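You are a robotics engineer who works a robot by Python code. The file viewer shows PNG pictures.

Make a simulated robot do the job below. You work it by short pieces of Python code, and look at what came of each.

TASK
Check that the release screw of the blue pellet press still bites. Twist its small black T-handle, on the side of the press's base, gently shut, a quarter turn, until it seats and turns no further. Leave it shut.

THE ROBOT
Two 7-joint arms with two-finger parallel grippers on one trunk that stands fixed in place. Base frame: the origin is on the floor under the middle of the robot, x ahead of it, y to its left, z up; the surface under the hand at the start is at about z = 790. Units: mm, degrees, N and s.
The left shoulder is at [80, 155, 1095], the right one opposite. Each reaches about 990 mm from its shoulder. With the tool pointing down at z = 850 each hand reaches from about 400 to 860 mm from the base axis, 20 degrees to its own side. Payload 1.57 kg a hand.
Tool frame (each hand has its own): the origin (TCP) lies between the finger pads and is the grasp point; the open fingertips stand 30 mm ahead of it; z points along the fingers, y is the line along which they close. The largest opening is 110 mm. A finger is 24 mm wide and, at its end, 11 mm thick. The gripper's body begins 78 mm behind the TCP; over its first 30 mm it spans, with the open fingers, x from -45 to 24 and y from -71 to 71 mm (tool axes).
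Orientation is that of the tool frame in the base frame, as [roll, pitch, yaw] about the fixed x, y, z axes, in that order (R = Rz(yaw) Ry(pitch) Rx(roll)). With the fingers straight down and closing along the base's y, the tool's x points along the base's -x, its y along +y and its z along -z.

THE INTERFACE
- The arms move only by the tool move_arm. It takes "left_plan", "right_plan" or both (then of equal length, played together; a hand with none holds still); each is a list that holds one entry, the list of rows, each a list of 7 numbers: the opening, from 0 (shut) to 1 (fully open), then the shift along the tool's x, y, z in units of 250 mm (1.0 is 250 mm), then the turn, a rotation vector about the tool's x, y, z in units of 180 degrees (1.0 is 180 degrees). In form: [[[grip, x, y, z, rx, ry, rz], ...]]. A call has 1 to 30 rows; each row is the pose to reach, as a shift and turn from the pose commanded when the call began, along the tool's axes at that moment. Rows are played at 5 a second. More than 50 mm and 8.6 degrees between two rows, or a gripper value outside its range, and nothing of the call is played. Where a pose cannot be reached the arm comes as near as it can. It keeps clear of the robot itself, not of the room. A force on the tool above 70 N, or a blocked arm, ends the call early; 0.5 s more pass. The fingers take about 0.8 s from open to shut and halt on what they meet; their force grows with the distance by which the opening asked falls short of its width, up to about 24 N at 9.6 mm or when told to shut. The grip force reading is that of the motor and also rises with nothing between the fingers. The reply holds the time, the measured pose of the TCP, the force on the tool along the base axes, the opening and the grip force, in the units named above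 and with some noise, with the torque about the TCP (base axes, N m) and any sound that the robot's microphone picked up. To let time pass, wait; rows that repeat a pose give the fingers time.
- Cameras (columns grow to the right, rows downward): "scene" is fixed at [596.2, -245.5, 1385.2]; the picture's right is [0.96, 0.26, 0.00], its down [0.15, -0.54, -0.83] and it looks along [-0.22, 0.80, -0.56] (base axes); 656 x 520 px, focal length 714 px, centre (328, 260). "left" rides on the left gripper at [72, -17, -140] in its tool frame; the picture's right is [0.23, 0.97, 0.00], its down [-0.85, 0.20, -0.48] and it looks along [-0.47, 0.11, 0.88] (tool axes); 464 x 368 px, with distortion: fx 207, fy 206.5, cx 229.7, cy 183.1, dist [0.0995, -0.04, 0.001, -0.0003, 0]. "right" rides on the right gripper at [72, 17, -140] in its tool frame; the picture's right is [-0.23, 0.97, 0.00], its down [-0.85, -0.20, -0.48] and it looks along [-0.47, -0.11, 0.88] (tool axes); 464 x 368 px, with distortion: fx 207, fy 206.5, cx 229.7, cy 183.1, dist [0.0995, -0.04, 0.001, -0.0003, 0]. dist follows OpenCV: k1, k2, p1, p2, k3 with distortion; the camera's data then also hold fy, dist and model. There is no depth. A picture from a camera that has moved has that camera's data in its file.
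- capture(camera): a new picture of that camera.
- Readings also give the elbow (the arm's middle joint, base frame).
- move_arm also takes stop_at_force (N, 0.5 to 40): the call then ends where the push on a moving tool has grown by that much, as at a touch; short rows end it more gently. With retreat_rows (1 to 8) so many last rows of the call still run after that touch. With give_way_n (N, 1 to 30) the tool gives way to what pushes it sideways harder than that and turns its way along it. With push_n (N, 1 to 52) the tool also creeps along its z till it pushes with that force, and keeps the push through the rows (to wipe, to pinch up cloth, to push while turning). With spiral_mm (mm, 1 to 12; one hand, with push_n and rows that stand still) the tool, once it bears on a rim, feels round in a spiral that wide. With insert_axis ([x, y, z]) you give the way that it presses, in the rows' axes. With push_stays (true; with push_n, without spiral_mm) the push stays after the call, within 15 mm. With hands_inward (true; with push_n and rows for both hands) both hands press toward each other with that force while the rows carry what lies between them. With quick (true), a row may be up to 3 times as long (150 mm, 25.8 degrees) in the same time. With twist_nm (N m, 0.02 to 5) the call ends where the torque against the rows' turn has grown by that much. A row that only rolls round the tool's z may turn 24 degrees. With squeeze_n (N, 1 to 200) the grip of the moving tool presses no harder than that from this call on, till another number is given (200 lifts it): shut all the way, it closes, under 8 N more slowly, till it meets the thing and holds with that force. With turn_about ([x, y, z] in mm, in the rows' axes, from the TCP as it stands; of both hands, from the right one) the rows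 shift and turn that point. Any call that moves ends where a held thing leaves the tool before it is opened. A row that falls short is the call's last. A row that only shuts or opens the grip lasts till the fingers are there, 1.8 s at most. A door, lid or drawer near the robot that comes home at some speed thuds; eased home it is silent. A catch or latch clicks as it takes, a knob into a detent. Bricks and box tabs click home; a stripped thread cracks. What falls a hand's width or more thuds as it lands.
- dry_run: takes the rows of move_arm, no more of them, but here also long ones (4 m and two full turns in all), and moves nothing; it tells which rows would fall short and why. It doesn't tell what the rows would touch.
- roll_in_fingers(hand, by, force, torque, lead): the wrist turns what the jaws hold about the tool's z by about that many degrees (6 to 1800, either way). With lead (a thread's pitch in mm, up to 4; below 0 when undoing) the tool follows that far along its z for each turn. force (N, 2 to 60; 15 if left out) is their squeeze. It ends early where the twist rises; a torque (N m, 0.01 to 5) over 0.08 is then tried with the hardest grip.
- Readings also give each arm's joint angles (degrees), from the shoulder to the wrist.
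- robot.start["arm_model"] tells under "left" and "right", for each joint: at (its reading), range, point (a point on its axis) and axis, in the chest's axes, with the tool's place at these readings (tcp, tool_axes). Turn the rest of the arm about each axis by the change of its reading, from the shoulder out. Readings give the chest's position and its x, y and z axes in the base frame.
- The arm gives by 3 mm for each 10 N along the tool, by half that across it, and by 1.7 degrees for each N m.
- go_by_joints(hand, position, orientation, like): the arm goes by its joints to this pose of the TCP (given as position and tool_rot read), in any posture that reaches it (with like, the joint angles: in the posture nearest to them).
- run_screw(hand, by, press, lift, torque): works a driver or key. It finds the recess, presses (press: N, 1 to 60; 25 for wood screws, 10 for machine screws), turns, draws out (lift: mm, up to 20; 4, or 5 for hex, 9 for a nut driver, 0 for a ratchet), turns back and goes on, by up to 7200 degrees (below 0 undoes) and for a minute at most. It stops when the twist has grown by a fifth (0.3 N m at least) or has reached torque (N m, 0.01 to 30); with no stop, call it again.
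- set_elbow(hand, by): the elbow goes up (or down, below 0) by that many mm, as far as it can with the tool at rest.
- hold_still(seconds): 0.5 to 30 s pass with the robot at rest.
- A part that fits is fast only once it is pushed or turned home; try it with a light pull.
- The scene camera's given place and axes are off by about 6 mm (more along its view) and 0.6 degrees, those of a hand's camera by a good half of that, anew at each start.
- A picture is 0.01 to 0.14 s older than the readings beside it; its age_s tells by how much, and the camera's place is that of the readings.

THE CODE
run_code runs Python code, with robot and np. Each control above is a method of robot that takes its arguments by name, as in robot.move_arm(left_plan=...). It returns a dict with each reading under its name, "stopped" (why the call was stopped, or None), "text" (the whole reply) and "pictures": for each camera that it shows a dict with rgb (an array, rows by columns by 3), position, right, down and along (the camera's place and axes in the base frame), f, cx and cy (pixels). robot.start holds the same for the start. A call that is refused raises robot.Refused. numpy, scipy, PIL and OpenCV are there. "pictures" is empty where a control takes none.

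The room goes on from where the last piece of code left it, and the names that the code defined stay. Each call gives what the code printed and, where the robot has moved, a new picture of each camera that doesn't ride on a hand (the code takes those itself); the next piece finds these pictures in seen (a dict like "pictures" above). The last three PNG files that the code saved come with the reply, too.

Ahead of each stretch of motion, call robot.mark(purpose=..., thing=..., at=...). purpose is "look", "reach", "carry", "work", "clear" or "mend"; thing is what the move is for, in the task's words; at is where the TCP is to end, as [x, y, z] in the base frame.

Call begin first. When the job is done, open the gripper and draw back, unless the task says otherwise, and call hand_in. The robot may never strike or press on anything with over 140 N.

Request:
begin()

```text
The code runs in /workdir/runs/start0.
clock: 0.0
left_position: [306.9, 410.7, 1106.8]
left_tool_rot: [-180.0, -0.1, -180.0]
left_wrist_force: [-1.1, 0.5, -0.9]
left_ft_torque: [0.01, 0.0, 0.0]
left_opening: 110.2
left_grip_force: 0.1
left_joint angles: [13.7, -10.7, -25.5, 122.5, -13.2, 61.9, -33.3]
left_elbow: [38.2, 224.2, 1480.8]
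right_position: [505.9, 79.5, 1060.0]
right_tool_rot: [-179.8, -0.1, 180.0]
right_wrist_force: [0.4, 0.4, -0.3]
right_ft_torque: [0.04, 0.0, -0.01]
right_opening: 110.2
right_grip_force: 0.2
right_joint angles: [-32.1, 24.1, -0.4, 101.9, -8.9, 59.1, 36.7]
right_elbow: [243.2, -108.0, 1452.3]
chest position: [82.6, -0.1, 1094.2]
chest axes: [[1.0, 0.0, -0.0023], [0.0, 1.0, -0.001], [0.0023, 0.001, 1.0]]
at 0 s; pictures: scene
```

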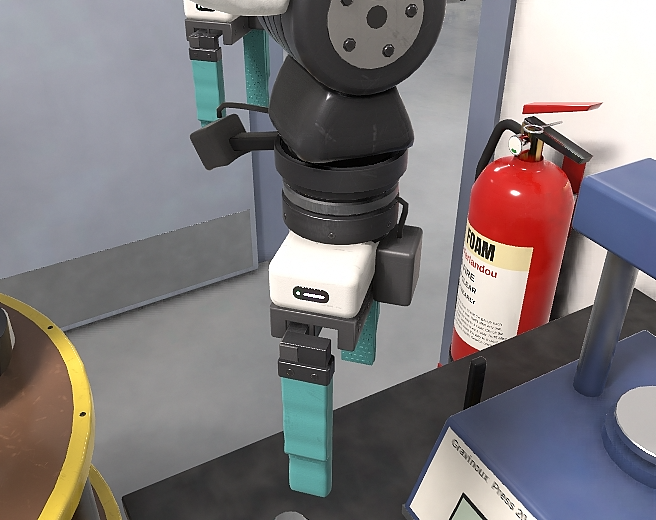

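```python
from PIL import Image
import numpy as np
print(robot.start.keys())
def save(p,name,scale=2):
    im=Image.fromarray(np.asarray(p['rgb']).astype('uint8'))
    im=im.resize((im.width*scale,im.height*scale),Image.LANCZOS); im.save(name)
P0={}
for c in ['left','right','scene']:
    r=robot.capture(camera=c); p=r['pictures'][c]; P0[c]=p
    print(c,{k:v for k,v in p.items() if k!='rgb'})
    save(p,c+'.png')
print(robot.start['arm_model'])
```

```text
dict_keys(['stopped', 'text', 'clock', 'left_position', 'left_tool_rot', 'left_wrist_force', 'left_ft_torque', 'left_opening', 'left_grip_force', 'left_joint angles', 'left_elbow', 'right_position', 'right_tool_rot', 'right_wrist_force', 'right_ft_torque', 'right_opening', 'right_grip_force', 'right_joint angles', 'right_elbow', 'chest position', 'chest axes', 'pictures', 'arm_model'])
left {'position': array([ 235.1,  394.7, 1246.5]), 'right': array([-2.278e-01,  9.738e-01,  2.000e-04]), 'down': array([0.8557, 0.2001, 0.4772]), 'along': array([ 0.4646,  0.1088, -0.8788]), 'f': 207.0, 'cx': 229.7, 'cy': 183.1, 'fy': 206.5, 'dist': array([ 0.0995, -0.04  ,  0.001 , -0.0003,  0.    ]), 'model': 'radial', 'age_s': 0.027}
right {'position': array([ 434.8,   97.1, 1200.2]), 'right': array([2.288e-01, 9.735e-01, 7.000e-04]), 'down': array([ 0.8538, -0.2011,  0.4802]), 'along': array([ 0.4676, -0.1092, -0.8772]), 'f': 207.0, 'cx': 229.7, 'cy': 183.1, 'fy': 206.5, 'dist': array([ 0.0995, -0.04  ,  0.001 , -0.0003,  0.    ]), 'model': 'radial', 'age_s': 0.022}
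scene {'position': array([ 596.2, -245.5, 1385.2]), 'right': array([0.9644, 0.2645, 0.    ]), 'down': array([ 0.1471, -0.5365, -0.831 ]), 'along': array([-0.2198,  0.8014, -0.5563]), 'f': 714.3, 'cx': 328.0, 'cy': 260.0, 'age_s': 0.066}
{'left': {'at': [13.75, -10.74, -25.45, 122.54, -13.23, 61.93, -33.34], 'range': [[-129.0, 129.0], [-84.0, 118.0], [-147.0, 147.0], [2.0, 147.0], [-164.0, 164.0], [-115.0, 115.0], [-172.0, 172.0]], 'point': [[-2.2, 130.2, -147.7], [-2.5, 153.9, 0.5], [-24.1, 167.1, 115.4], [-45.1, 222.7, 386.1], [46.9, 293.8, 367.2], [221.6, 408.6, 256.6], [221.8, 408.6, 186.6]], 'axis': [[-0.0023, 0.1584, 0.9874], [-0.2373, 0.9591, -0.1544], [0.1833, -0.1118, -0.9767], [-0.6243, 0.7542, -0.2035], [-0.7388, -0.4853, 0.4677], [-0.5495, 0.8355, -0.0012], [-0.0034, -0.0008, 1.0]], 'slides': [False, False, False, False, False, False, False], 'tcp': [222.4, 408.8, 13.6], 'tool_axes': [[-1.0, 0.0, -0.0034], [0.0, 1.0, 0.0008], [0.0034, 0.0008, -1.0]]}, 'right': {'at': [-32.13, 24.07, -0.37, 101.91, -8.95, 59.11, 36.73], 'range': [[-129.0, 129.0], [-84.0, 118.0], [-147.0, 147.0], [2.0, 147.0], [-164.0, 164.0], [-115.0, 115.0], [-172.0, 172.0]], 'point': [[-2.2, -132.0, -147.9], [-2.5, -156.0, 0.2], [37.9, -148.1, 110.4], [162.1, -108.7, 355.1], [258.0, -44.6, 331.0], [421.1, 76.9, 210.4], [421.3, 76.9, 140.4]], 'axis': [[0.0023, 0.1603, -0.9871], [-0.5322, 0.8359, 0.1345], [0.3432, 0.0678, 0.9368], [-0.5272, 0.8393, 0.1324], [0.6897, 0.5138, -0.5102], [-0.598, 0.8015, -0.0014], [0.0037, 0.001, -1.0]], 'slides': [False, False, False, False, False, False, False], 'tcp': [422.0, 77.1, -32.6], 'tool_axes': [[-1.0, 0.0001, -0.0037], [0.0001, 1.0, 0.001], [0.0037, 0.001, -1.0]]}}
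at 0 s; pictures: left.png, right.png, scene.png
```

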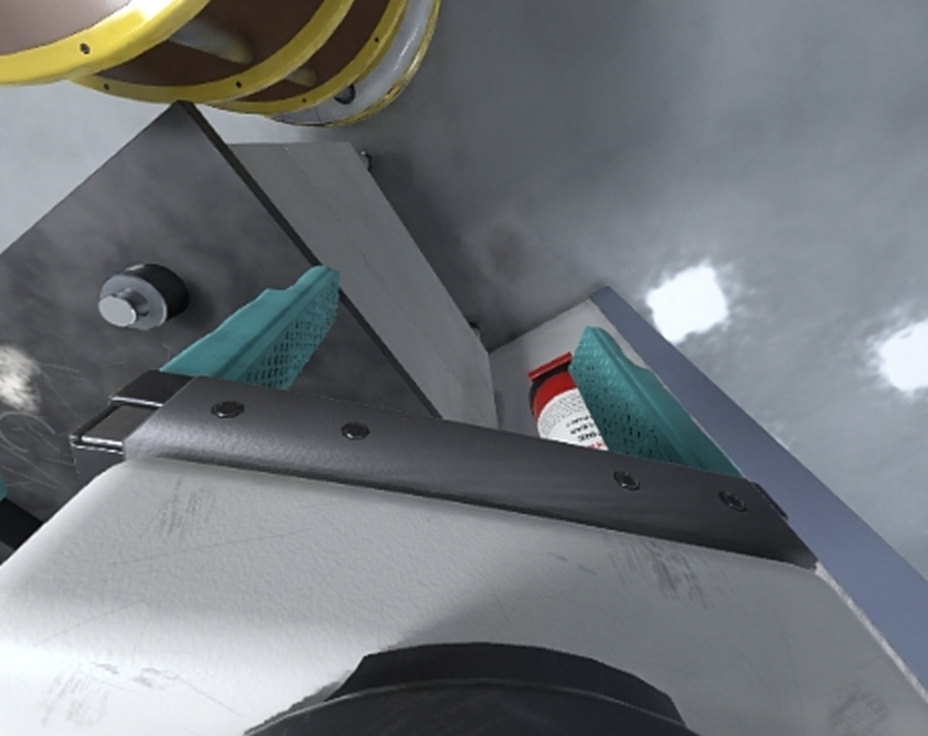

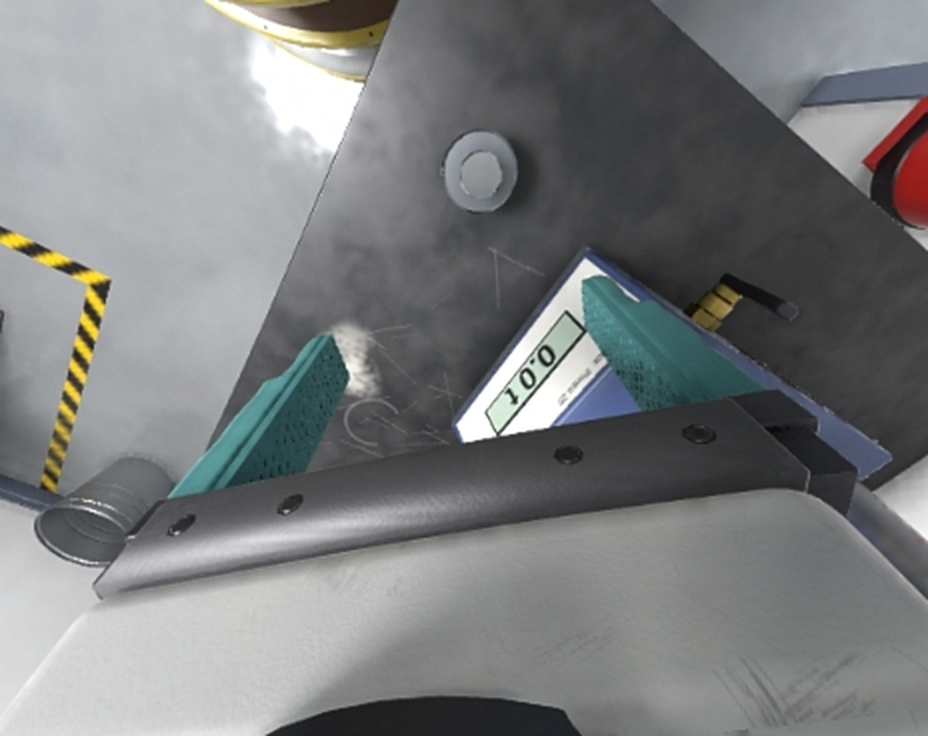

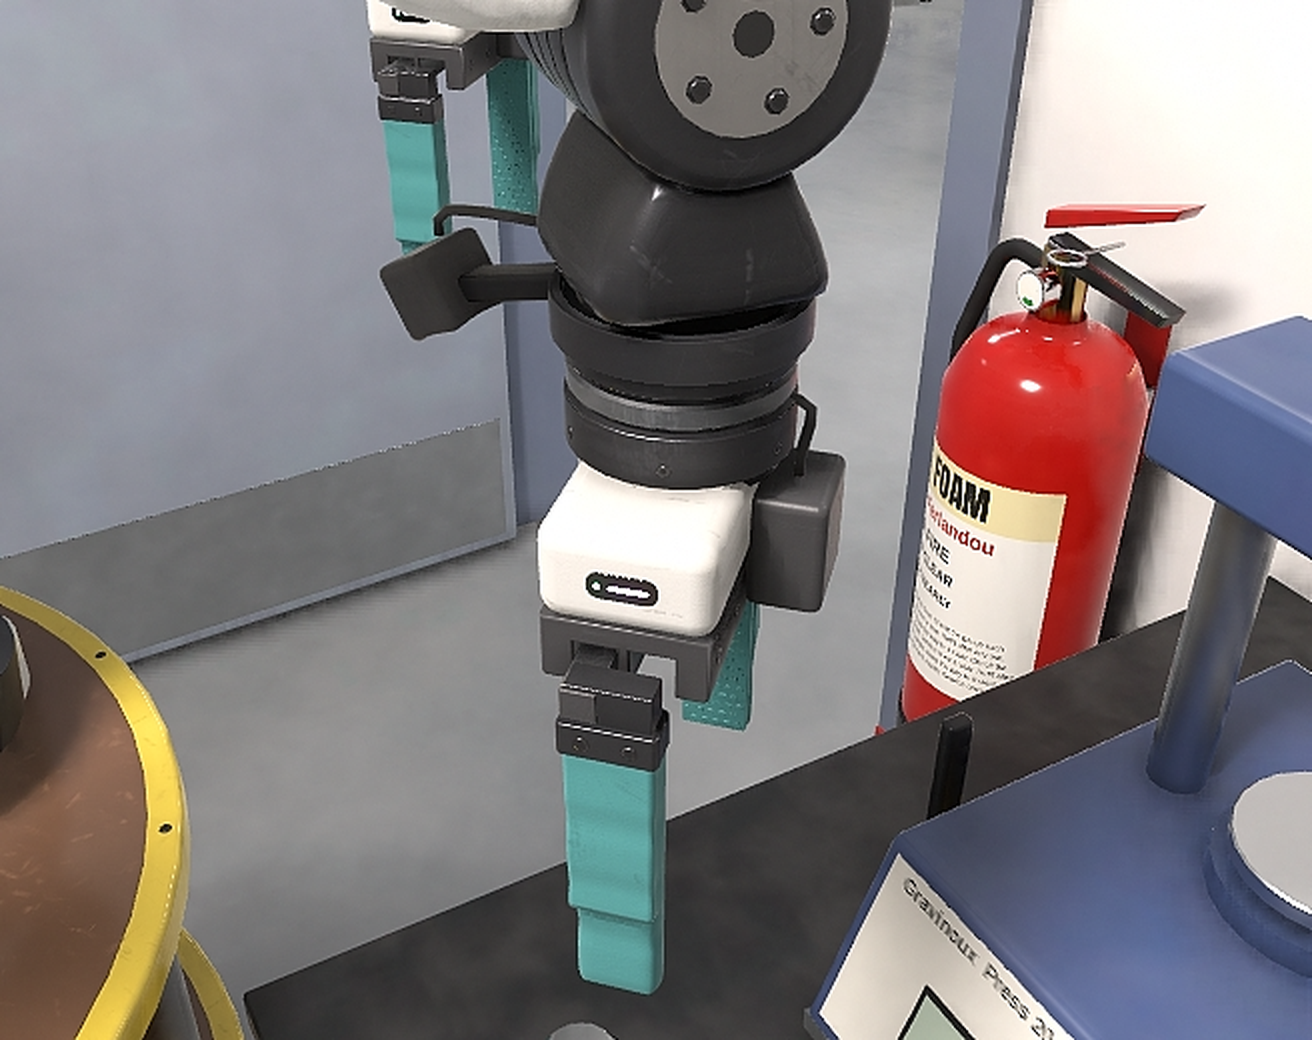

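```python
import cv2
def crop(p,box,name,scale=8,gamma=1.0):
    a=np.asarray(p['rgb']).astype(float)/255
    a=(a**gamma*255).astype('uint8')
    im=Image.fromarray(a).crop(box)
    im=im.resize((im.width*scale,im.height*scale),Image.BICUBIC); im.save(name)
def ray(p,u,v):
    if 'dist' in p:
        K=np.array([[p['f'],0,p['cx']],[0,p['fy'],p['cy']],[0,0,1]])
        x,y=cv2.undistortPointsIter(np.array([[[u,v]]],float),K,np.array(p['dist']),None,None,(3,100,1e-9))[0,0]
    else:
        x=(u-p['cx'])/p['f'];y=(v-p['cy'])/p['f']
    d=np.array(p['along'])+x*np.array(p['right'])+y*np.array(p['down'])
    return np.array(p['position'],float),d/np.linalg.norm(d)
def atz(p,u,v,z):
    o,d=ray(p,u,v); return o+d*(z-o[2])/d[2]
def tri(rs):
    A=np.zeros((3,3));b=np.zeros(3)
    for o,d in rs:
        M=np.eye(3)-np.outer(d,d);A+=M;b+=M@o
    x=np.linalg.solve(A,b)
    return x,[round(float(np.linalg.norm(np.cross(x-o,d))),1) for o,d in rs]
def proj(p,X):
    d=np.array(X,float)-p['position'];x=d@p['right'];y=d@p['down'];z=d@p['along']
    if 'dist' in p:
        K=np.array([[p['f'],0,p['cx']],[0,p['fy'],p['cy']],[0,0,1]])
        return cv2.projectPoints(np.array([[x,y,z]]),np.zeros(3),np.zeros(3),K,np.array(p['dist']))[0][0,0]
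    return np.array([p['cx']+p['f']*x/z,p['cy']+p['f']*y/z])
crop(P0['right'],(320,110,420,190),'a.png',10,0.7)
crop(P0['scene'],(400,320,560,520),'b.png',5,0.7)
```

```text
at 0 s; pictures: a.png, b.png
```

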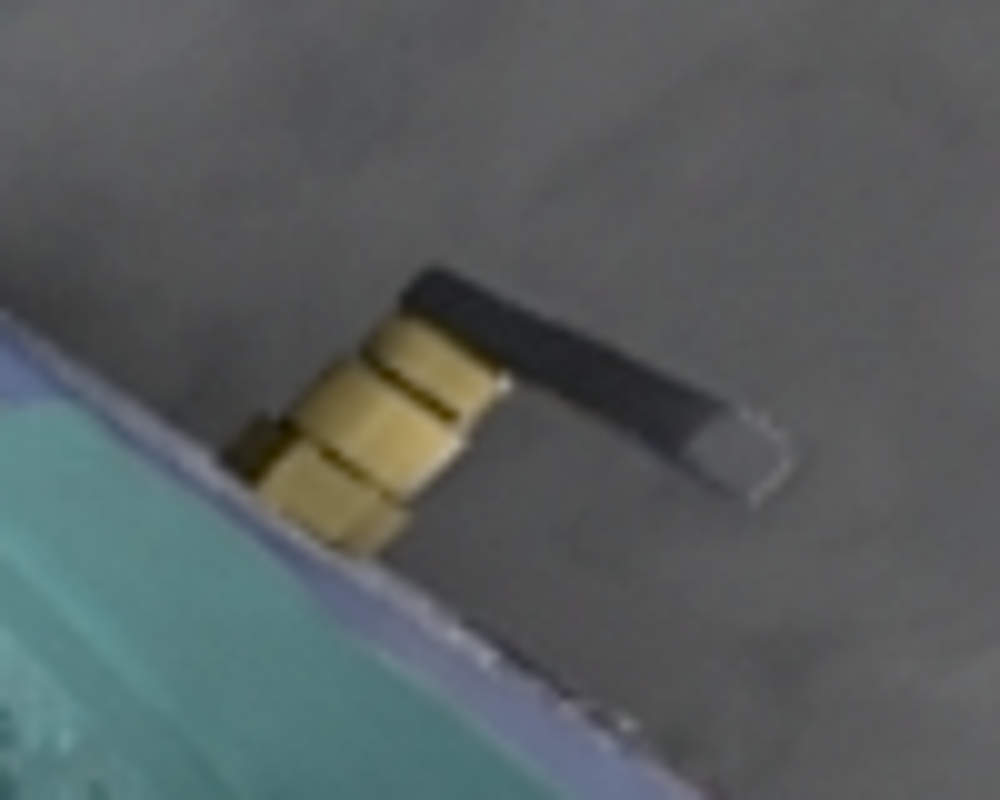

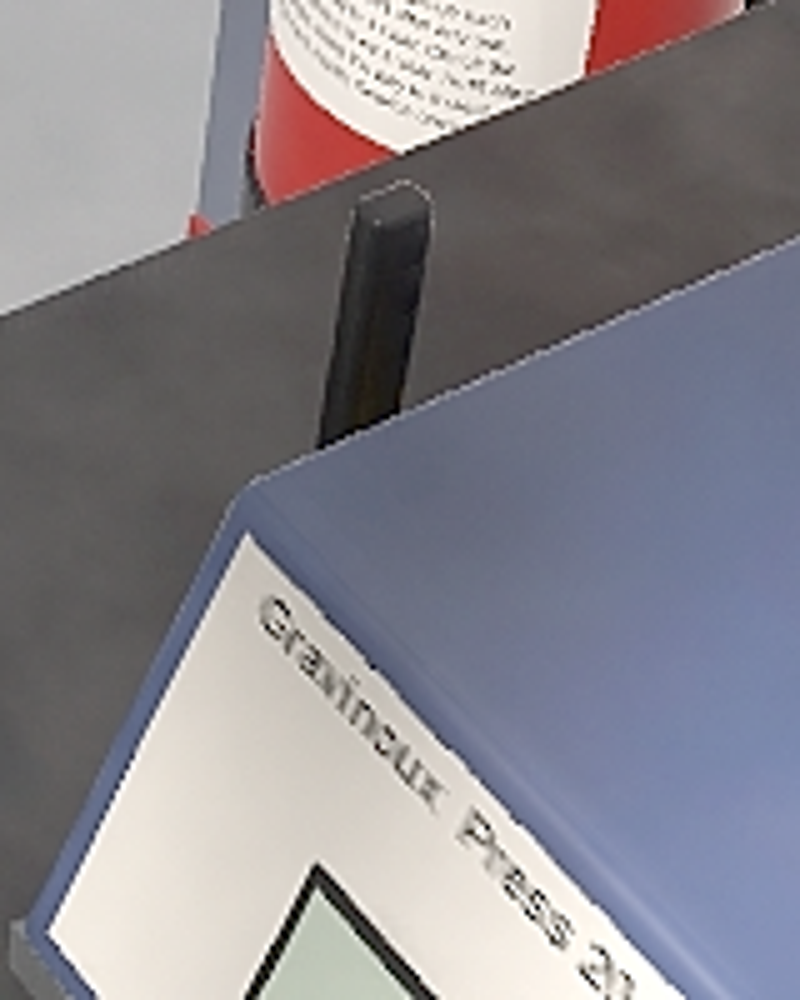

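```python
np.set_printoptions(precision=2,suppress=True)
R0,S0,L0=P0['right'],P0['scene'],P0['left']
def rp(x,y): return (320+x/10-.5,110+y/10-.5)
def sp(x,y): return (400+x/5-.5,320+y/5-.5)
top,e=tri([ray(R0,*rp(738,452)),ray(S0,*sp(392,203))]);print('top',top,e)
# press corner (front-left, lower end of slanted panel)
c,e=tri([ray(R0,587/2-.5,248/2-.5),ray(S0,*sp(28,930))]);print('corner',c,e)
c,e=tri([ray(R0,587/2-.5,259/2-.5),ray(S0,*sp(48,935))]);print('panel corner',c,e)
# die
print('die',tri([ray(R0,481/2-.5,174/2-.5),ray(L0,117/2-.5,310/2-.5)]))
# table edges
for uv in [(650,0),(928,280),(398,0),(210,445)]:
    print('R table',atz(R0,uv[0]/2,uv[1]/2,790))
for uv in [(180,102),(440,415),(0,257)]:
    print('L table',atz(L0,uv[0]/2,uv[1]/2,790))
for uv in [(245,995),(1185,612),(1270,572)]:
    print('S table',atz(S0,uv[0]/2,uv[1]/2,790))
for z in [880,900,920,940]:
    a=atz(S0,*sp(250,480),z);b=atz(S0,1295/2,662/2,z); d=b-a
    a2=atz(R0,*rp(0,312),z);b2=atz(R0,890/2,455/2,z); d2=b2-a2
    print(z,a,b,np.degrees(np.arctan2(d[1],d[0])),a2,b2,np.degrees(np.arctan2(d2[1],d2[0])))
for z in [830,840,850,860,870,880]:
    print(z,atz(R0,*rp(425,285),z),atz(R0,*rp(450,345),z),atz(R0,*rp(320,500),z))
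```

```text
top [597.31 298.53 914.3 ] [2.3, 2.3]
corner [549.69 191.22 812.55] [3.0, 3.0]
panel corner [555.65 187.54 819.43] [0.8, 0.8]
die (array([460.62, 105.81, 849.77]), [2.1, 2.1])
R table [386.53 252.42 790.  ]
R table [664.03 506.58 790.  ]
R table [343.26  72.63 790.  ]
R table [ 690.37 -274.22  790.  ]
L table [270.19 145.95 790.  ]
L table [554.86 442.9  790.  ]
L table [458.5  -43.68 790.  ]
S table [275.69 145.48 790.  ]
S table [739.47 598.57 790.  ]
S table [799.2  663.26 790.  ]
880 [579.93 254.49 880.  ] [775.06 439.58 880.  ] 43.48891328902651 [563.98 210.77 880.  ] [790.02 428.26 880.  ] 43.8955848998155
900 [580.58 234.69 900.  ] [767.97 412.46 900.  ] 43.48891328902648 [555.91 203.67 900.  ] [767.83 407.58 900.  ] 43.89558489981551
920 [581.22 214.9  920.  ] [760.89 385.34 920.  ] 43.48891328902649 [547.84 196.57 920.  ] [745.65 386.89 920.  ] 43.89558489981551
940 [581.87 195.11 940.  ] [753.81 358.21 940.  ] 43.488913289026506 [539.77 189.47 940.  ] [723.46 366.21 940.  ] 43.89558489981552
830 [596.89 299.53 830.  ] [609.39 304.5  830.  ] [635.1 284.2 830. ]
840 [592.51 294.06 840.  ] [604.67 298.9  840.  ] [629.69 279.15 840.  ]
850 [588.14 288.59 850.  ] [599.96 293.29 850.  ] [624.28 274.09 850.  ]
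860 [583.76 283.13 860.  ] [595.24 287.69 860.  ] [618.87 269.04 860.  ]
870 [579.38 277.66 870.  ] [590.53 282.09 870.  ] [613.46 263.98 870.  ]
880 [575.   272.19 880.  ] [585.81 276.49 880.  ] [608.05 258.93 880.  ]
at 0 s; pictures: none, as the robot has not moved
```

```python
def avg(c,n=8):
    ps=[robot.capture(camera=c)['pictures'][c] for i in range(n)]
    p=dict(ps[-1]); p['rgb']=np.mean([q['rgb'] for q in ps],0)
    for k in ['position','right','down','along']: p[k]=np.mean([q[k] for q in ps],0)
    return p
R0=avg('right');S0=avg('scene');L0=avg('left')
crop(R0,(200,90,464,290),'a.png',5,0.7)
crop(S0,(170,60,470,520),'b.png',3,0.8)
crop(L0,(0,0,464,368),'c.png',3,0.8)
print(proj(S0,[597.3,298.5,914]),proj(S0,[597.3,298.5,850]),sp(392,203),sp(360,430))
print(atz(R0,455/2,425/2,813))
print(proj(L0,[597.3,298.5,914]),proj(L0,[597.3,298.5,850]))
```

```text
[476.37 362.23] [469.16 409.06] (477.9, 360.1) (471.5, 405.5)
[715.48  26.23 813.  ]
[146.8  245.08] [156.49 225.17]
at 0 s; pictures: a.png, b.png, c.png
```

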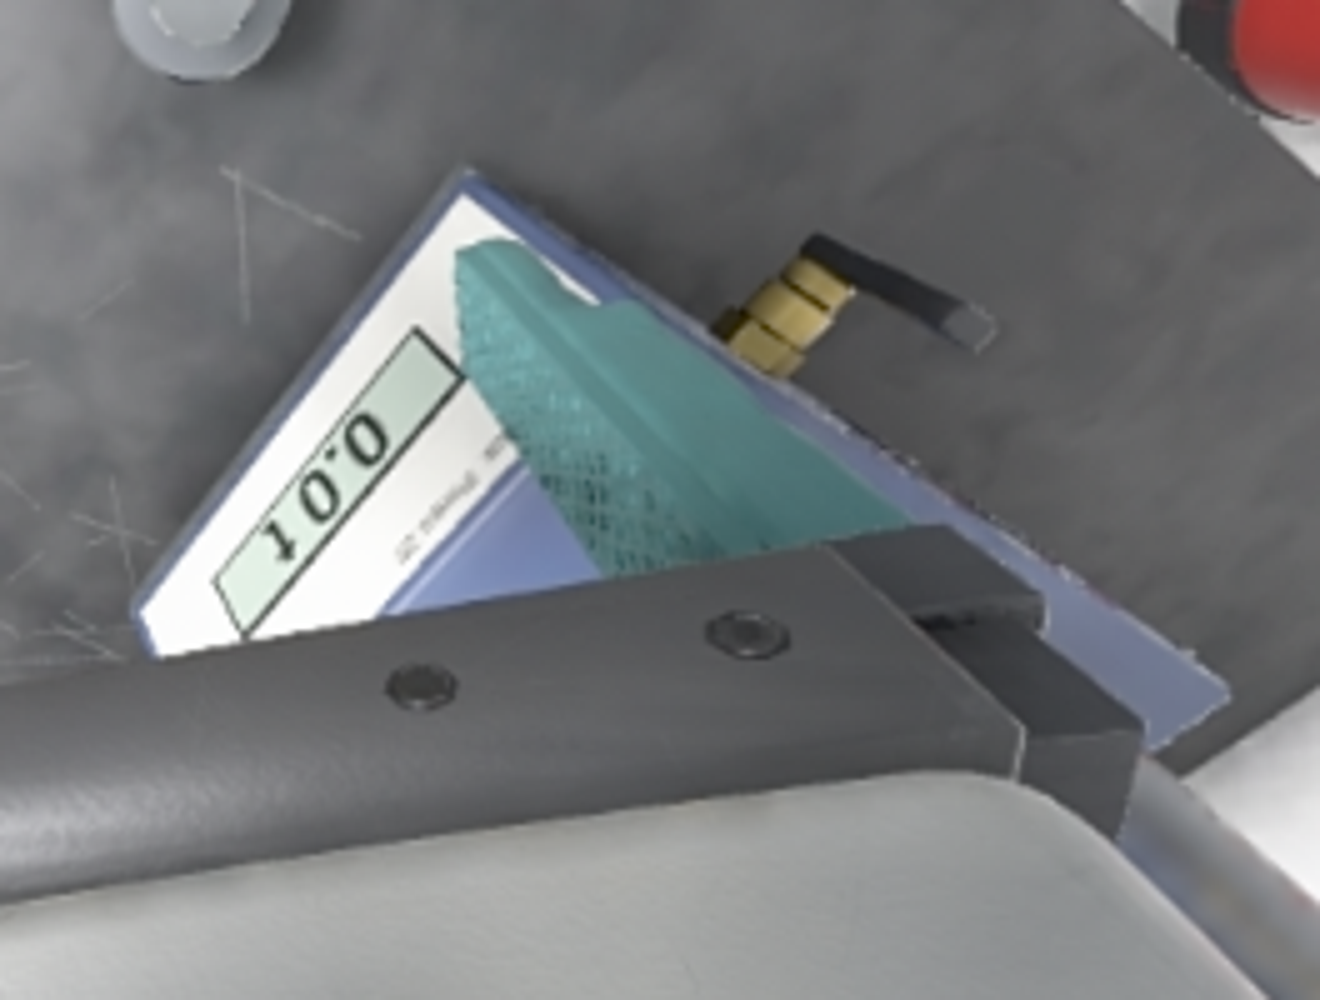

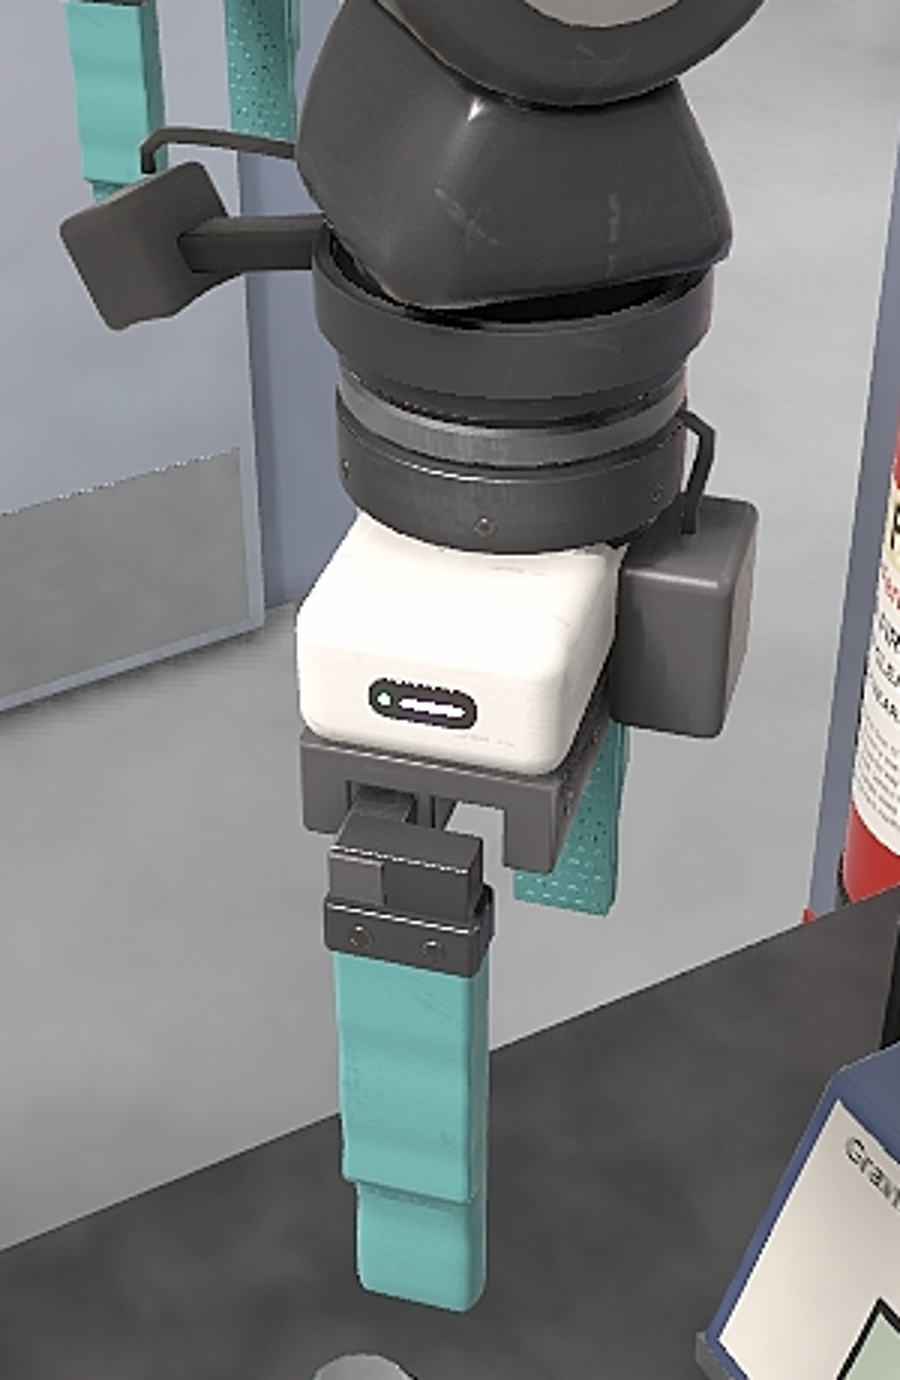

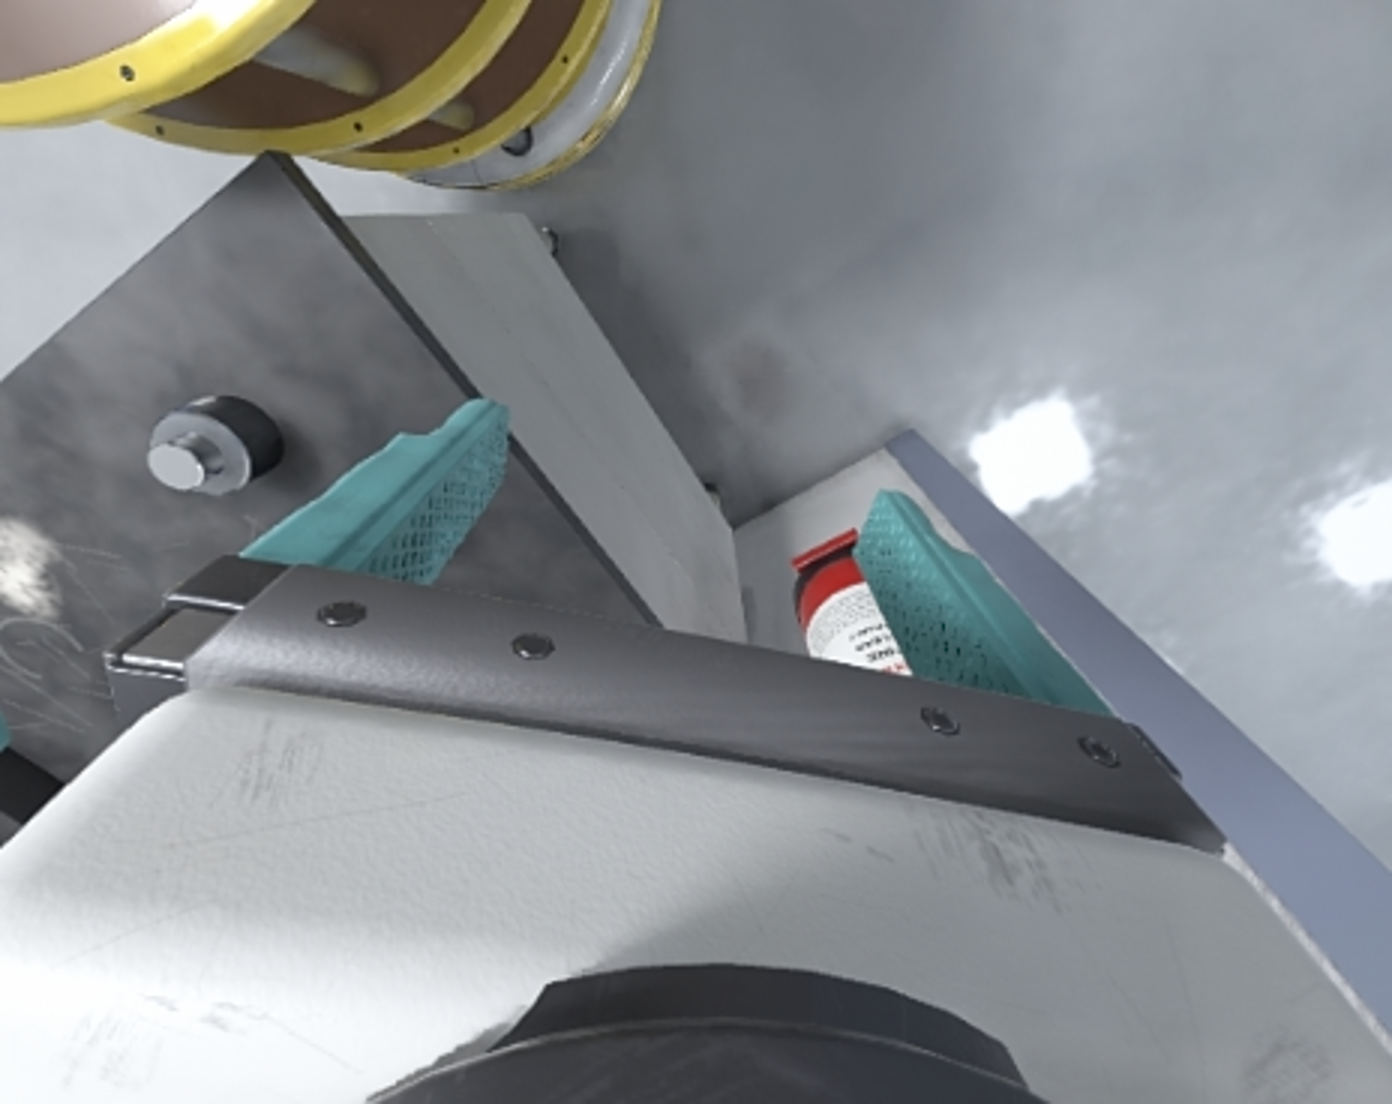

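```python
from scipy.spatial.transform import Rotation as Rot
from scipy.optimize import least_squares
def Rm(rpy): return Rot.from_euler('xyz',rpy,degrees=True).as_matrix()
def rpy(R): return Rot.from_matrix(R).as_euler('xyz',degrees=True)
st=robot.start
pL=np.array(st['left_position']);RL=Rm(st['left_tool_rot'])
for uv in [(188,688),(1226,848),(295,565),(1118,718),(105,660)]:
    o,d=ray(L0,uv[0]/3,uv[1]/3); o=RL.T@(o-pL); d=RL.T@d
    for x in (24,22): print(uv,o+d*(x-o[0])/d[0])
M=st['arm_model']['left'];CP=np.array(st['chest position']);CA=np.array(st['chest axes']).T
def fk(q,M=M):
    R=np.eye(3);t=np.zeros(3);pts=[]
    for i in range(7):
        a=np.array(M['axis'][i]);a/=np.linalg.norm(a);p=np.array(M['point'][i])
        pts.append(CP+CA@(R@p+t))
        Ri=Rot.from_rotvec(a*np.radians(q[i]-M['at'][i])).as_matrix()
        t=R@(p-Ri@p)+t;R=R@Ri
    return CP+CA@(R@np.array(M['tcp'])+t),CA@R@np.array(M['tool_axes']).T,np.array(pts)
print(fk(st['left_joint angles']))
lo,hi=np.array(M['range']).T
def ik(p,R,q0,w=0.02):
    def f(q):
        a,b,_=fk(q); return np.r_[a-p,Rot.from_matrix(b@R.T).as_rotvec()*300,w*(q-q0)]
    s=least_squares(f,np.clip(q0,lo+1,hi-1),bounds=(lo,hi)); return s.x,np.linalg.norm(s.fun[:6])
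h=np.radians(43.7);T=np.array([np.cos(h),np.sin(h),0]);N=np.array([-np.sin(h),np.cos(h),0]);U=np.array([0,0,1.])
def frame(z,x):
    z=z/np.linalg.norm(z);x=x-z*(x@z);x/=np.linalg.norm(x);return np.c_[x,np.cross(z,x),z]
H=np.array([597,298,846.])
q0=np.array(st['left_joint angles'])
for sx in (1,-1):
  for tilt in (0,20,40,60,90):
    z=-N*np.cos(np.radians(tilt))-U*np.sin(np.radians(tilt))
    R=frame(z,sx*(U*np.cos(np.radians(tilt))-N*np.sin(np.radians(tilt)))); q=q0
    for a in (0,45,90):
        G=Rot.from_rotvec(-N*np.radians(a)).as_matrix()
        q,e=ik(H+G@(U*35+N*10),G@R,q); print(sx,tilt,a,q.round(0),round(e,1),fk(q)[2][3].round(0),fk(q)[2][5].round(0))
```

```text
(188, 688) [ 24.   -50.89 -94.31]
(188, 688) [ 22.   -52.35 -92.43]
(1226, 848) [ 24.    55.58 -92.17]
(1226, 848) [ 22.    58.56 -90.19]
(295, 565) [ 24.   -53.17 -73.18]
(295, 565) [ 22.   -54.71 -70.41]
(1118, 718) [ 24.    56.1  -72.35]
(1118, 718) [ 22.    59.1  -69.55]
(105, 660) [ 24.   -58.83 -92.47]
(105, 660) [ 22.   -60.62 -90.51]
(array([ 305.41,  408.87, 1106.88]), array([[-1., -0.,  0.],
       [-0.,  1., -0.],
       [-0., -0., -1.]]), array([[  80.06,  129.95,  946.37],
       [  80.1 ,  153.8 , 1094.55],
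       [  58.84,  167.16, 1209.5 ],
       [  38.64,  223.12, 1480.18],
       [ 130.59,  294.2 , 1461.  ],
       [ 305.02,  408.91, 1349.88],
       [ 305.1 ,  408.84, 1279.88]]))
1 0 0 [ 50.  60.   4. 104.  84.  81.  11.] 0.0 [ 314.  448. 1212.] [422. 481. 881.]
1 0 45 [ 51.  61.   6. 107.  83.  79. -39.] 0.0 [ 308.  455. 1207.] [404. 464. 871.]
1 0 90 [ 53.  64.   8. 107.  82.  78. -86.] 0.0 [ 305.  465. 1184.] [397. 457. 846.]
1 20 0 [ 40.  49.  -4. 110.  84.  67.  17.] 0.0 [ 322.  397. 1288.] [432. 470. 964.]
1 20 45 [ 39.  51.  -5. 123. 106.  73. -47.] 0.0 [ 332.  396. 1277.] [372. 413. 930.]
1 20 90 [  41.   64.   -5.  121.  111.   92. -101.] 0.0 [ 357.  415. 1195.] [347. 389. 846.]
1 40 0 [ 29.  40. -11. 112.  77.  51.  30.] 0.0 [ 323.  340. 1343.] [ 462.  440. 1037.]
1 40 45 [ 15.  45. -24. 134. 131.  71. -48.] 0.0 [ 369.  288. 1326.] [364. 346. 981.]
1 40 90 [ 17.  70. -20. 131. 148. 115. -93.] 0.0 [ 440.  293. 1176.] [323. 308. 846.]
1 60 0 [ 14.  37. -19. 110.  60.  38.  54.] 0.0 [ 332.  276. 1372.] [ 506.  393. 1091.]
1 60 45 [-26.  59. -58. 139. 151.  68. -23.] 0.0 [ 406.   60. 1296.] [ 381.  273. 1020.]
1 60 90 [  30.   70.    5.  135.  164.  115. -110.] 0.0 [ 414.  353. 1160.] [329. 223. 846.]
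1 90 0 [-15.  46. -44. 101.  32.  44.  92.] 0.0 [ 379.  143. 1351.] [ 590.  305. 1124.]
1 90 45 [-31.  46. -41. 132.  32. -26. 106.] 0.0 [ 354.   60. 1362.] [ 448.  169. 1043.]
1 90 90 [-41.  85. -37. 127.  65. -70. 122.] 0.0 [ 393.  -82. 1137.] [389. 113. 846.]
-1 0 0 [  56.   61.   13.  104.   79.   75. -168.] 0.0 [ 288.  470. 1204.] [422. 481. 881.]
-1 0 45 [  94.   93.   66.  107.   12.   33. -172.] 0.0 [ 86. 535. 997.] [404. 464. 871.]
-1 0 90 [ 102.  118.   84.  108.  -44.   40. -172.] 7.6 [ 47. 464. 854.] [396. 456. 854.]
-1 20 0 [  47.   49.    4.  110.   80.   62. -162.] 0.0 [ 302.  419. 1285.] [432. 470. 964.]
-1 20 45 [  97.   87.   68.  123.   16.    3. -172.] 0.0 [  65.  543. 1036.] [372. 413. 929.]
-1 20 90 [ 108.  115.   72.  121.  -48.    9. -172.] 0.0 [  6. 464. 863.] [347. 389. 846.]
-1 40 0 [ 79.  58.  58. 112.  -7.  20. -85.] 0.0 [ 179.  510. 1231.] [ 461.  440. 1037.]
-1 40 45 [  81.   61.   52.  134.  -24.  -31. -109.] 0.0 [ 164.  521. 1209.] [364. 346. 981.]
-1 40 90 [  81.   82.   40.  131.  -58.  -61. -141.] 0.0 [ 163.  537. 1057.] [323. 308. 846.]
-1 60 0 [ 53.  39.  32. 110.   4.  23. -81.] 0.0 [ 260.  404. 1340.] [ 506.  393. 1091.]
-1 60 45 [ 47.  41.  27. 139.  -2. -48. -96.] 0.0 [ 284.  390. 1335.] [ 381.  273. 1020.]
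-1 60 90 [  39.   72.   13.  135.  -23. -112. -120.] 0.0 [ 386.  397. 1144.] [329. 224. 846.]
-1 90 0 [ 13.  38.  -3. 101. -11.  40. -54.] 0.0 [ 342.  263. 1368.] [ 590.  305. 1124.]
-1 90 45 [  27.   41.   28.  132. -125.   59.   59.] 0.0 [ 341.  311. 1344.] [ 448.  169. 1043.]
-1 90 90 [   7.   72.    7.  127. -139.  115.   91.] 0.0 [ 462.  212. 1174.] [389. 113. 846.]
at 0 s; pictures: none, as the robot has not moved
```

```python
from scipy.spatial.transform import Slerp
print('door foot',atz(S0,255,270,0),atz(S0,70,335,0),'frame',atz(L0,900/3,440/3,0),'wall',atz(L0,735/3,527/3,0))
print('ext',tri([ray(S0,490,340),ray(L0,835/3,590/3)]))
def rows(p0,Rc,poses):
    out=[]
    for g,p,R in poses:
        out.append([float(g)]+[float(v) for v in Rc.T@(p-p0)/250]+[float(v) for v in Rot.from_matrix(Rc.T@R).as_rotvec()/np.pi])
    return [out]
def ease(n,a=0.25):
    t=(np.arange(n)+.5)/n; v=np.minimum(1,np.minimum(t,1-t)/a); s=np.cumsum(v); return s/s[-1]
def seg(p0,Ra,g0,p1,Rb,g1,n):
    sl=Slerp([0,1],Rot.from_matrix([Ra,Rb]))
    return [(g0+(g1-g0)*s,p0+(p1-p0)*s,sl(min(s,1)).as_matrix()) for s in ease(n)]
def toolR(tilt,roll=0):
    z=-N*np.cos(np.radians(tilt))-U*np.sin(np.radians(tilt))
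    return frame(z,U)@Rot.from_euler('z',roll,degrees=True).as_matrix()
Rpre=toolR(22); G=H+U*38+N*0
ppre=G-Rpre[:,2]*135
print(ppre,rpy(Rpre),np.degrees(Rot.from_matrix(RL.T@Rpre).magnitude()))
path=seg(pL,RL,1,ppre,Rpre,0.45,24)
plan=rows(pL,RL,path)
q=q0
for g,p,R in path[::3]+[path[-1]]:
    q,e=ik(p,R,q);print(p.round(0),q.round(0),round(e,1),fk(q)[2][3].round(0),fk(q)[2][5].round(0))
print(robot.dry_run(left_plan=plan)['text'])
```

```text
door foot [-175.26 1624.88    0.  ] [-593.42 1152.57    0.  ] frame [544.84 913.65   0.  ] wall [815.22 636.14   0.  ]
ext (array([598.65, 664.93, 627.04]), [22.0, 22.0])
[510.52 388.49 934.57] [180.  -68.  -46.3] 141.93320057030087
[ 308.  411. 1106.] [ 14. -10. -26. 122. -13.  62. -33.] 0.0 [  44.  225. 1480.] [ 309.  412. 1349.]
[ 322.  409. 1094.] [ 15.  -4. -27. 118.  -6.  65. -31.] 0.0 [  82.  235. 1480.] [ 331.  434. 1336.]
[ 352.  406. 1069.] [ 19.   8. -29. 112.   8.  71. -25.] 0.0 [ 154.  260. 1467.] [ 366.  482. 1299.]
[ 386.  402. 1040.] [ 24.  19. -29. 106.  22.  78. -17.] 0.0 [ 215.  293. 1438.] [ 387.  530. 1246.]
[ 420.  398. 1011.] [ 30.  28. -29. 103.  37.  83.  -7.] 0.0 [ 255.  326. 1403.] [ 390.  565. 1185.]
[454. 395. 982.] [ 34.  35. -28. 103.  51.  86.   4.] 0.0 [ 278.  354. 1370.] [ 380.  579. 1122.]
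[487. 391. 955.] [ 36.  40. -26. 107.  65.  85.  14.] 0.0 [ 292.  374. 1343.] [ 365.  571. 1063.]
[507. 389. 938.] [ 37.  42. -24. 110.  75.  83.  19.] 0.0 [ 299.  382. 1330.] [ 356.  555. 1031.]
[511. 388. 935.] [ 38.  42. -24. 110.  77.  83.  20.] 0.0 [ 301.  383. 1327.] [ 355.  551. 1026.]
every row is in reach
at 0 s; pictures: scene
```

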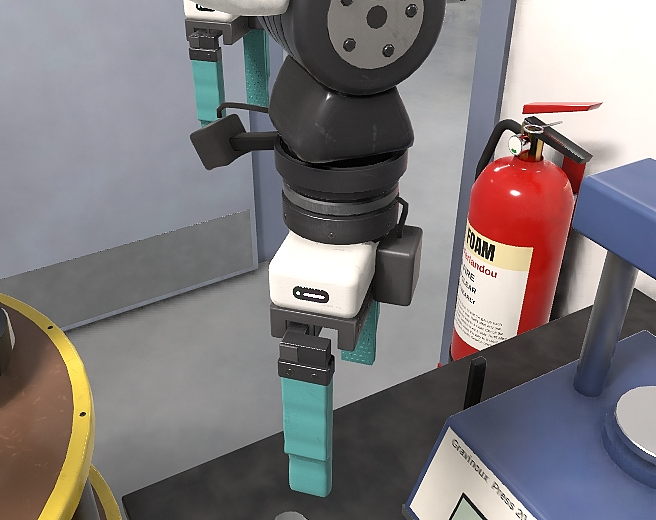

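```python
robot.mark(purpose="reach",thing="black T-handle of the release screw",at=[float(v) for v in ppre])
r=robot.move_arm(left_plan=plan);print(r['text'])
cmd=(ppre.copy(),Rpre.copy())
L1=avg('left');crop(L1,(0,0,464,368),'a.png',3,0.8)
```

```text
clock: 5.8
left_position: [510.5, 387.4, 934.5]
left_tool_rot: [180.0, -68.0, -46.5]
left_wrist_force: [-0.4, -0.3, 0.3]
left_ft_torque: [0.0, -0.01, 0.0]
left_opening: 49.3
left_grip_force: 0.1
left_joint angles: [35.5, 42.4, -26.4, 111.0, 77.6, 84.2, 19.4]
left_elbow: [305.3, 380.5, 1327.8]
right_position: [506.3, 79.3, 1060.3]
right_tool_rot: [-179.8, -0.1, 180.0]
right_wrist_force: [0.1, 0.3, 0.4]
right_ft_torque: [0.01, -0.01, -0.01]
right_opening: 110.2
right_grip_force: 0.1
right_joint angles: [-32.1, 24.0, -0.4, 101.9, -9.0, 59.2, 36.7]
right_elbow: [244.6, -106.2, 1451.2]
left joints allow a turn about the tool's z of: [190.0, -150.0]
chest position: [84.0, 0.5, 1095.9]
chest axes: [[1.0, 0.0, -0.0029], [0.0, 1.0, -0.0014], [0.0029, 0.0014, 1.0]]
at 6 s; pictures: scene, a.png
```

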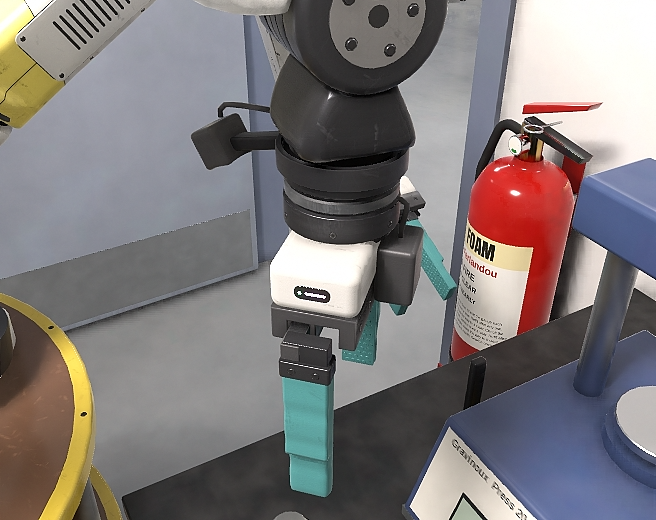

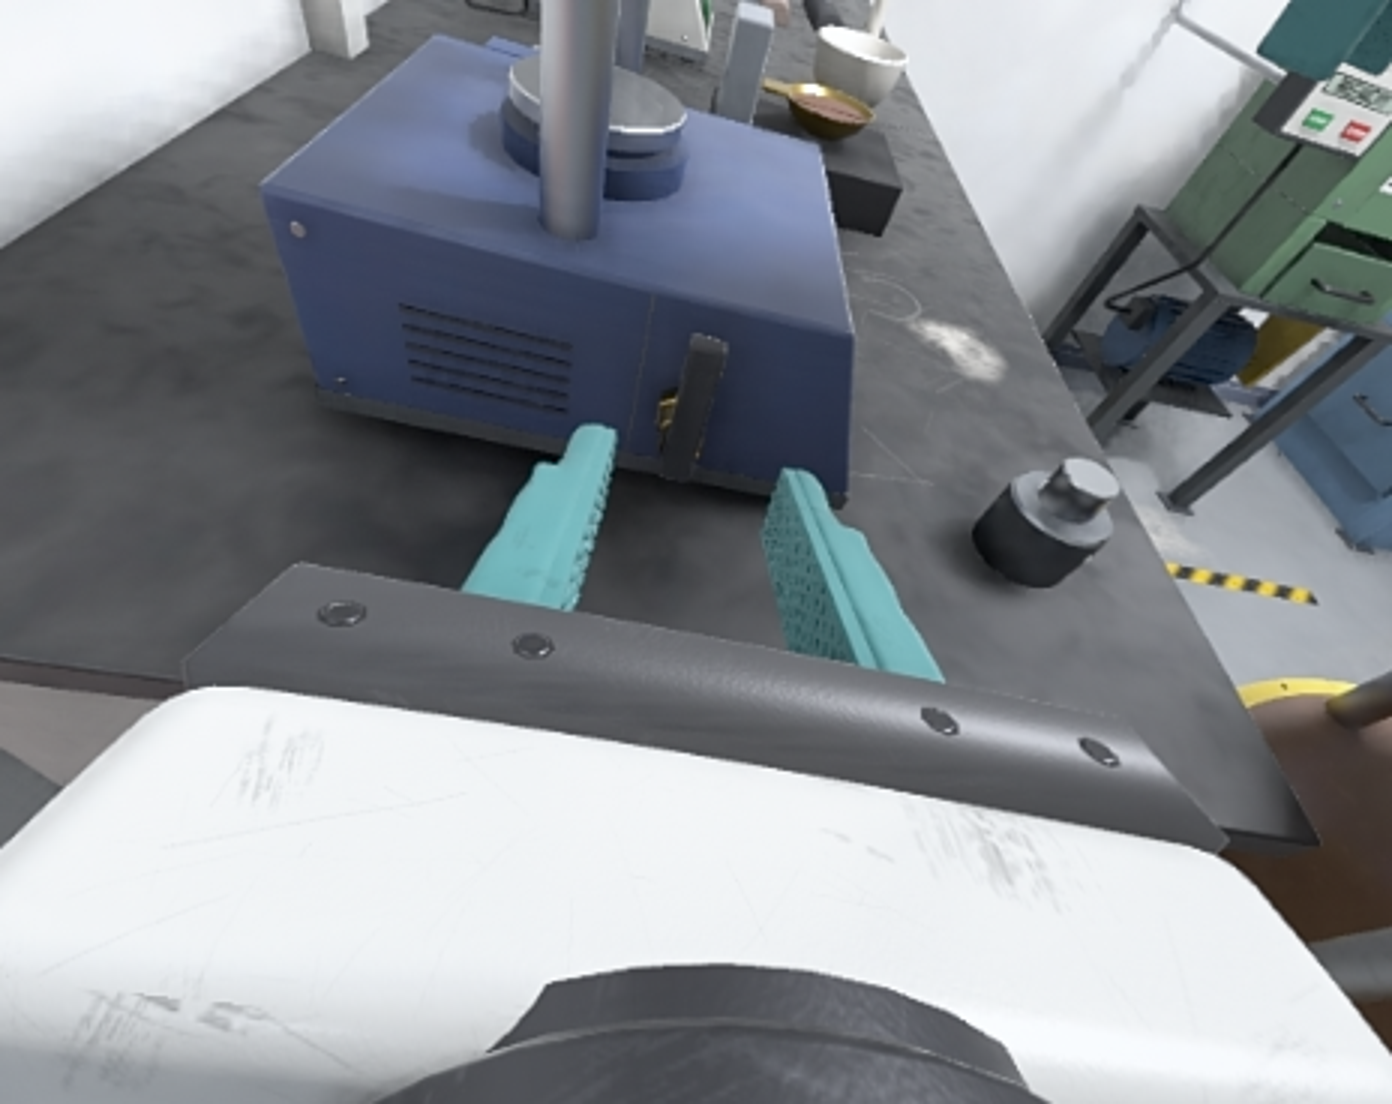

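```python
crop(L1,(190,95,270,175),'a.png',13,0.6)
R1=avg('right');crop(R1,(320,110,420,190),'b.png',10,0.7)
crop(L1,(140,0,330,100),'c.png',7,0.8)
print(L1['position'],R1['position'])
```

```text
[ 452.3  472.7 1053.4] [ 436.8   97.  1198.6]
at 6 s; pictures: a.png, b.png, c.png
```

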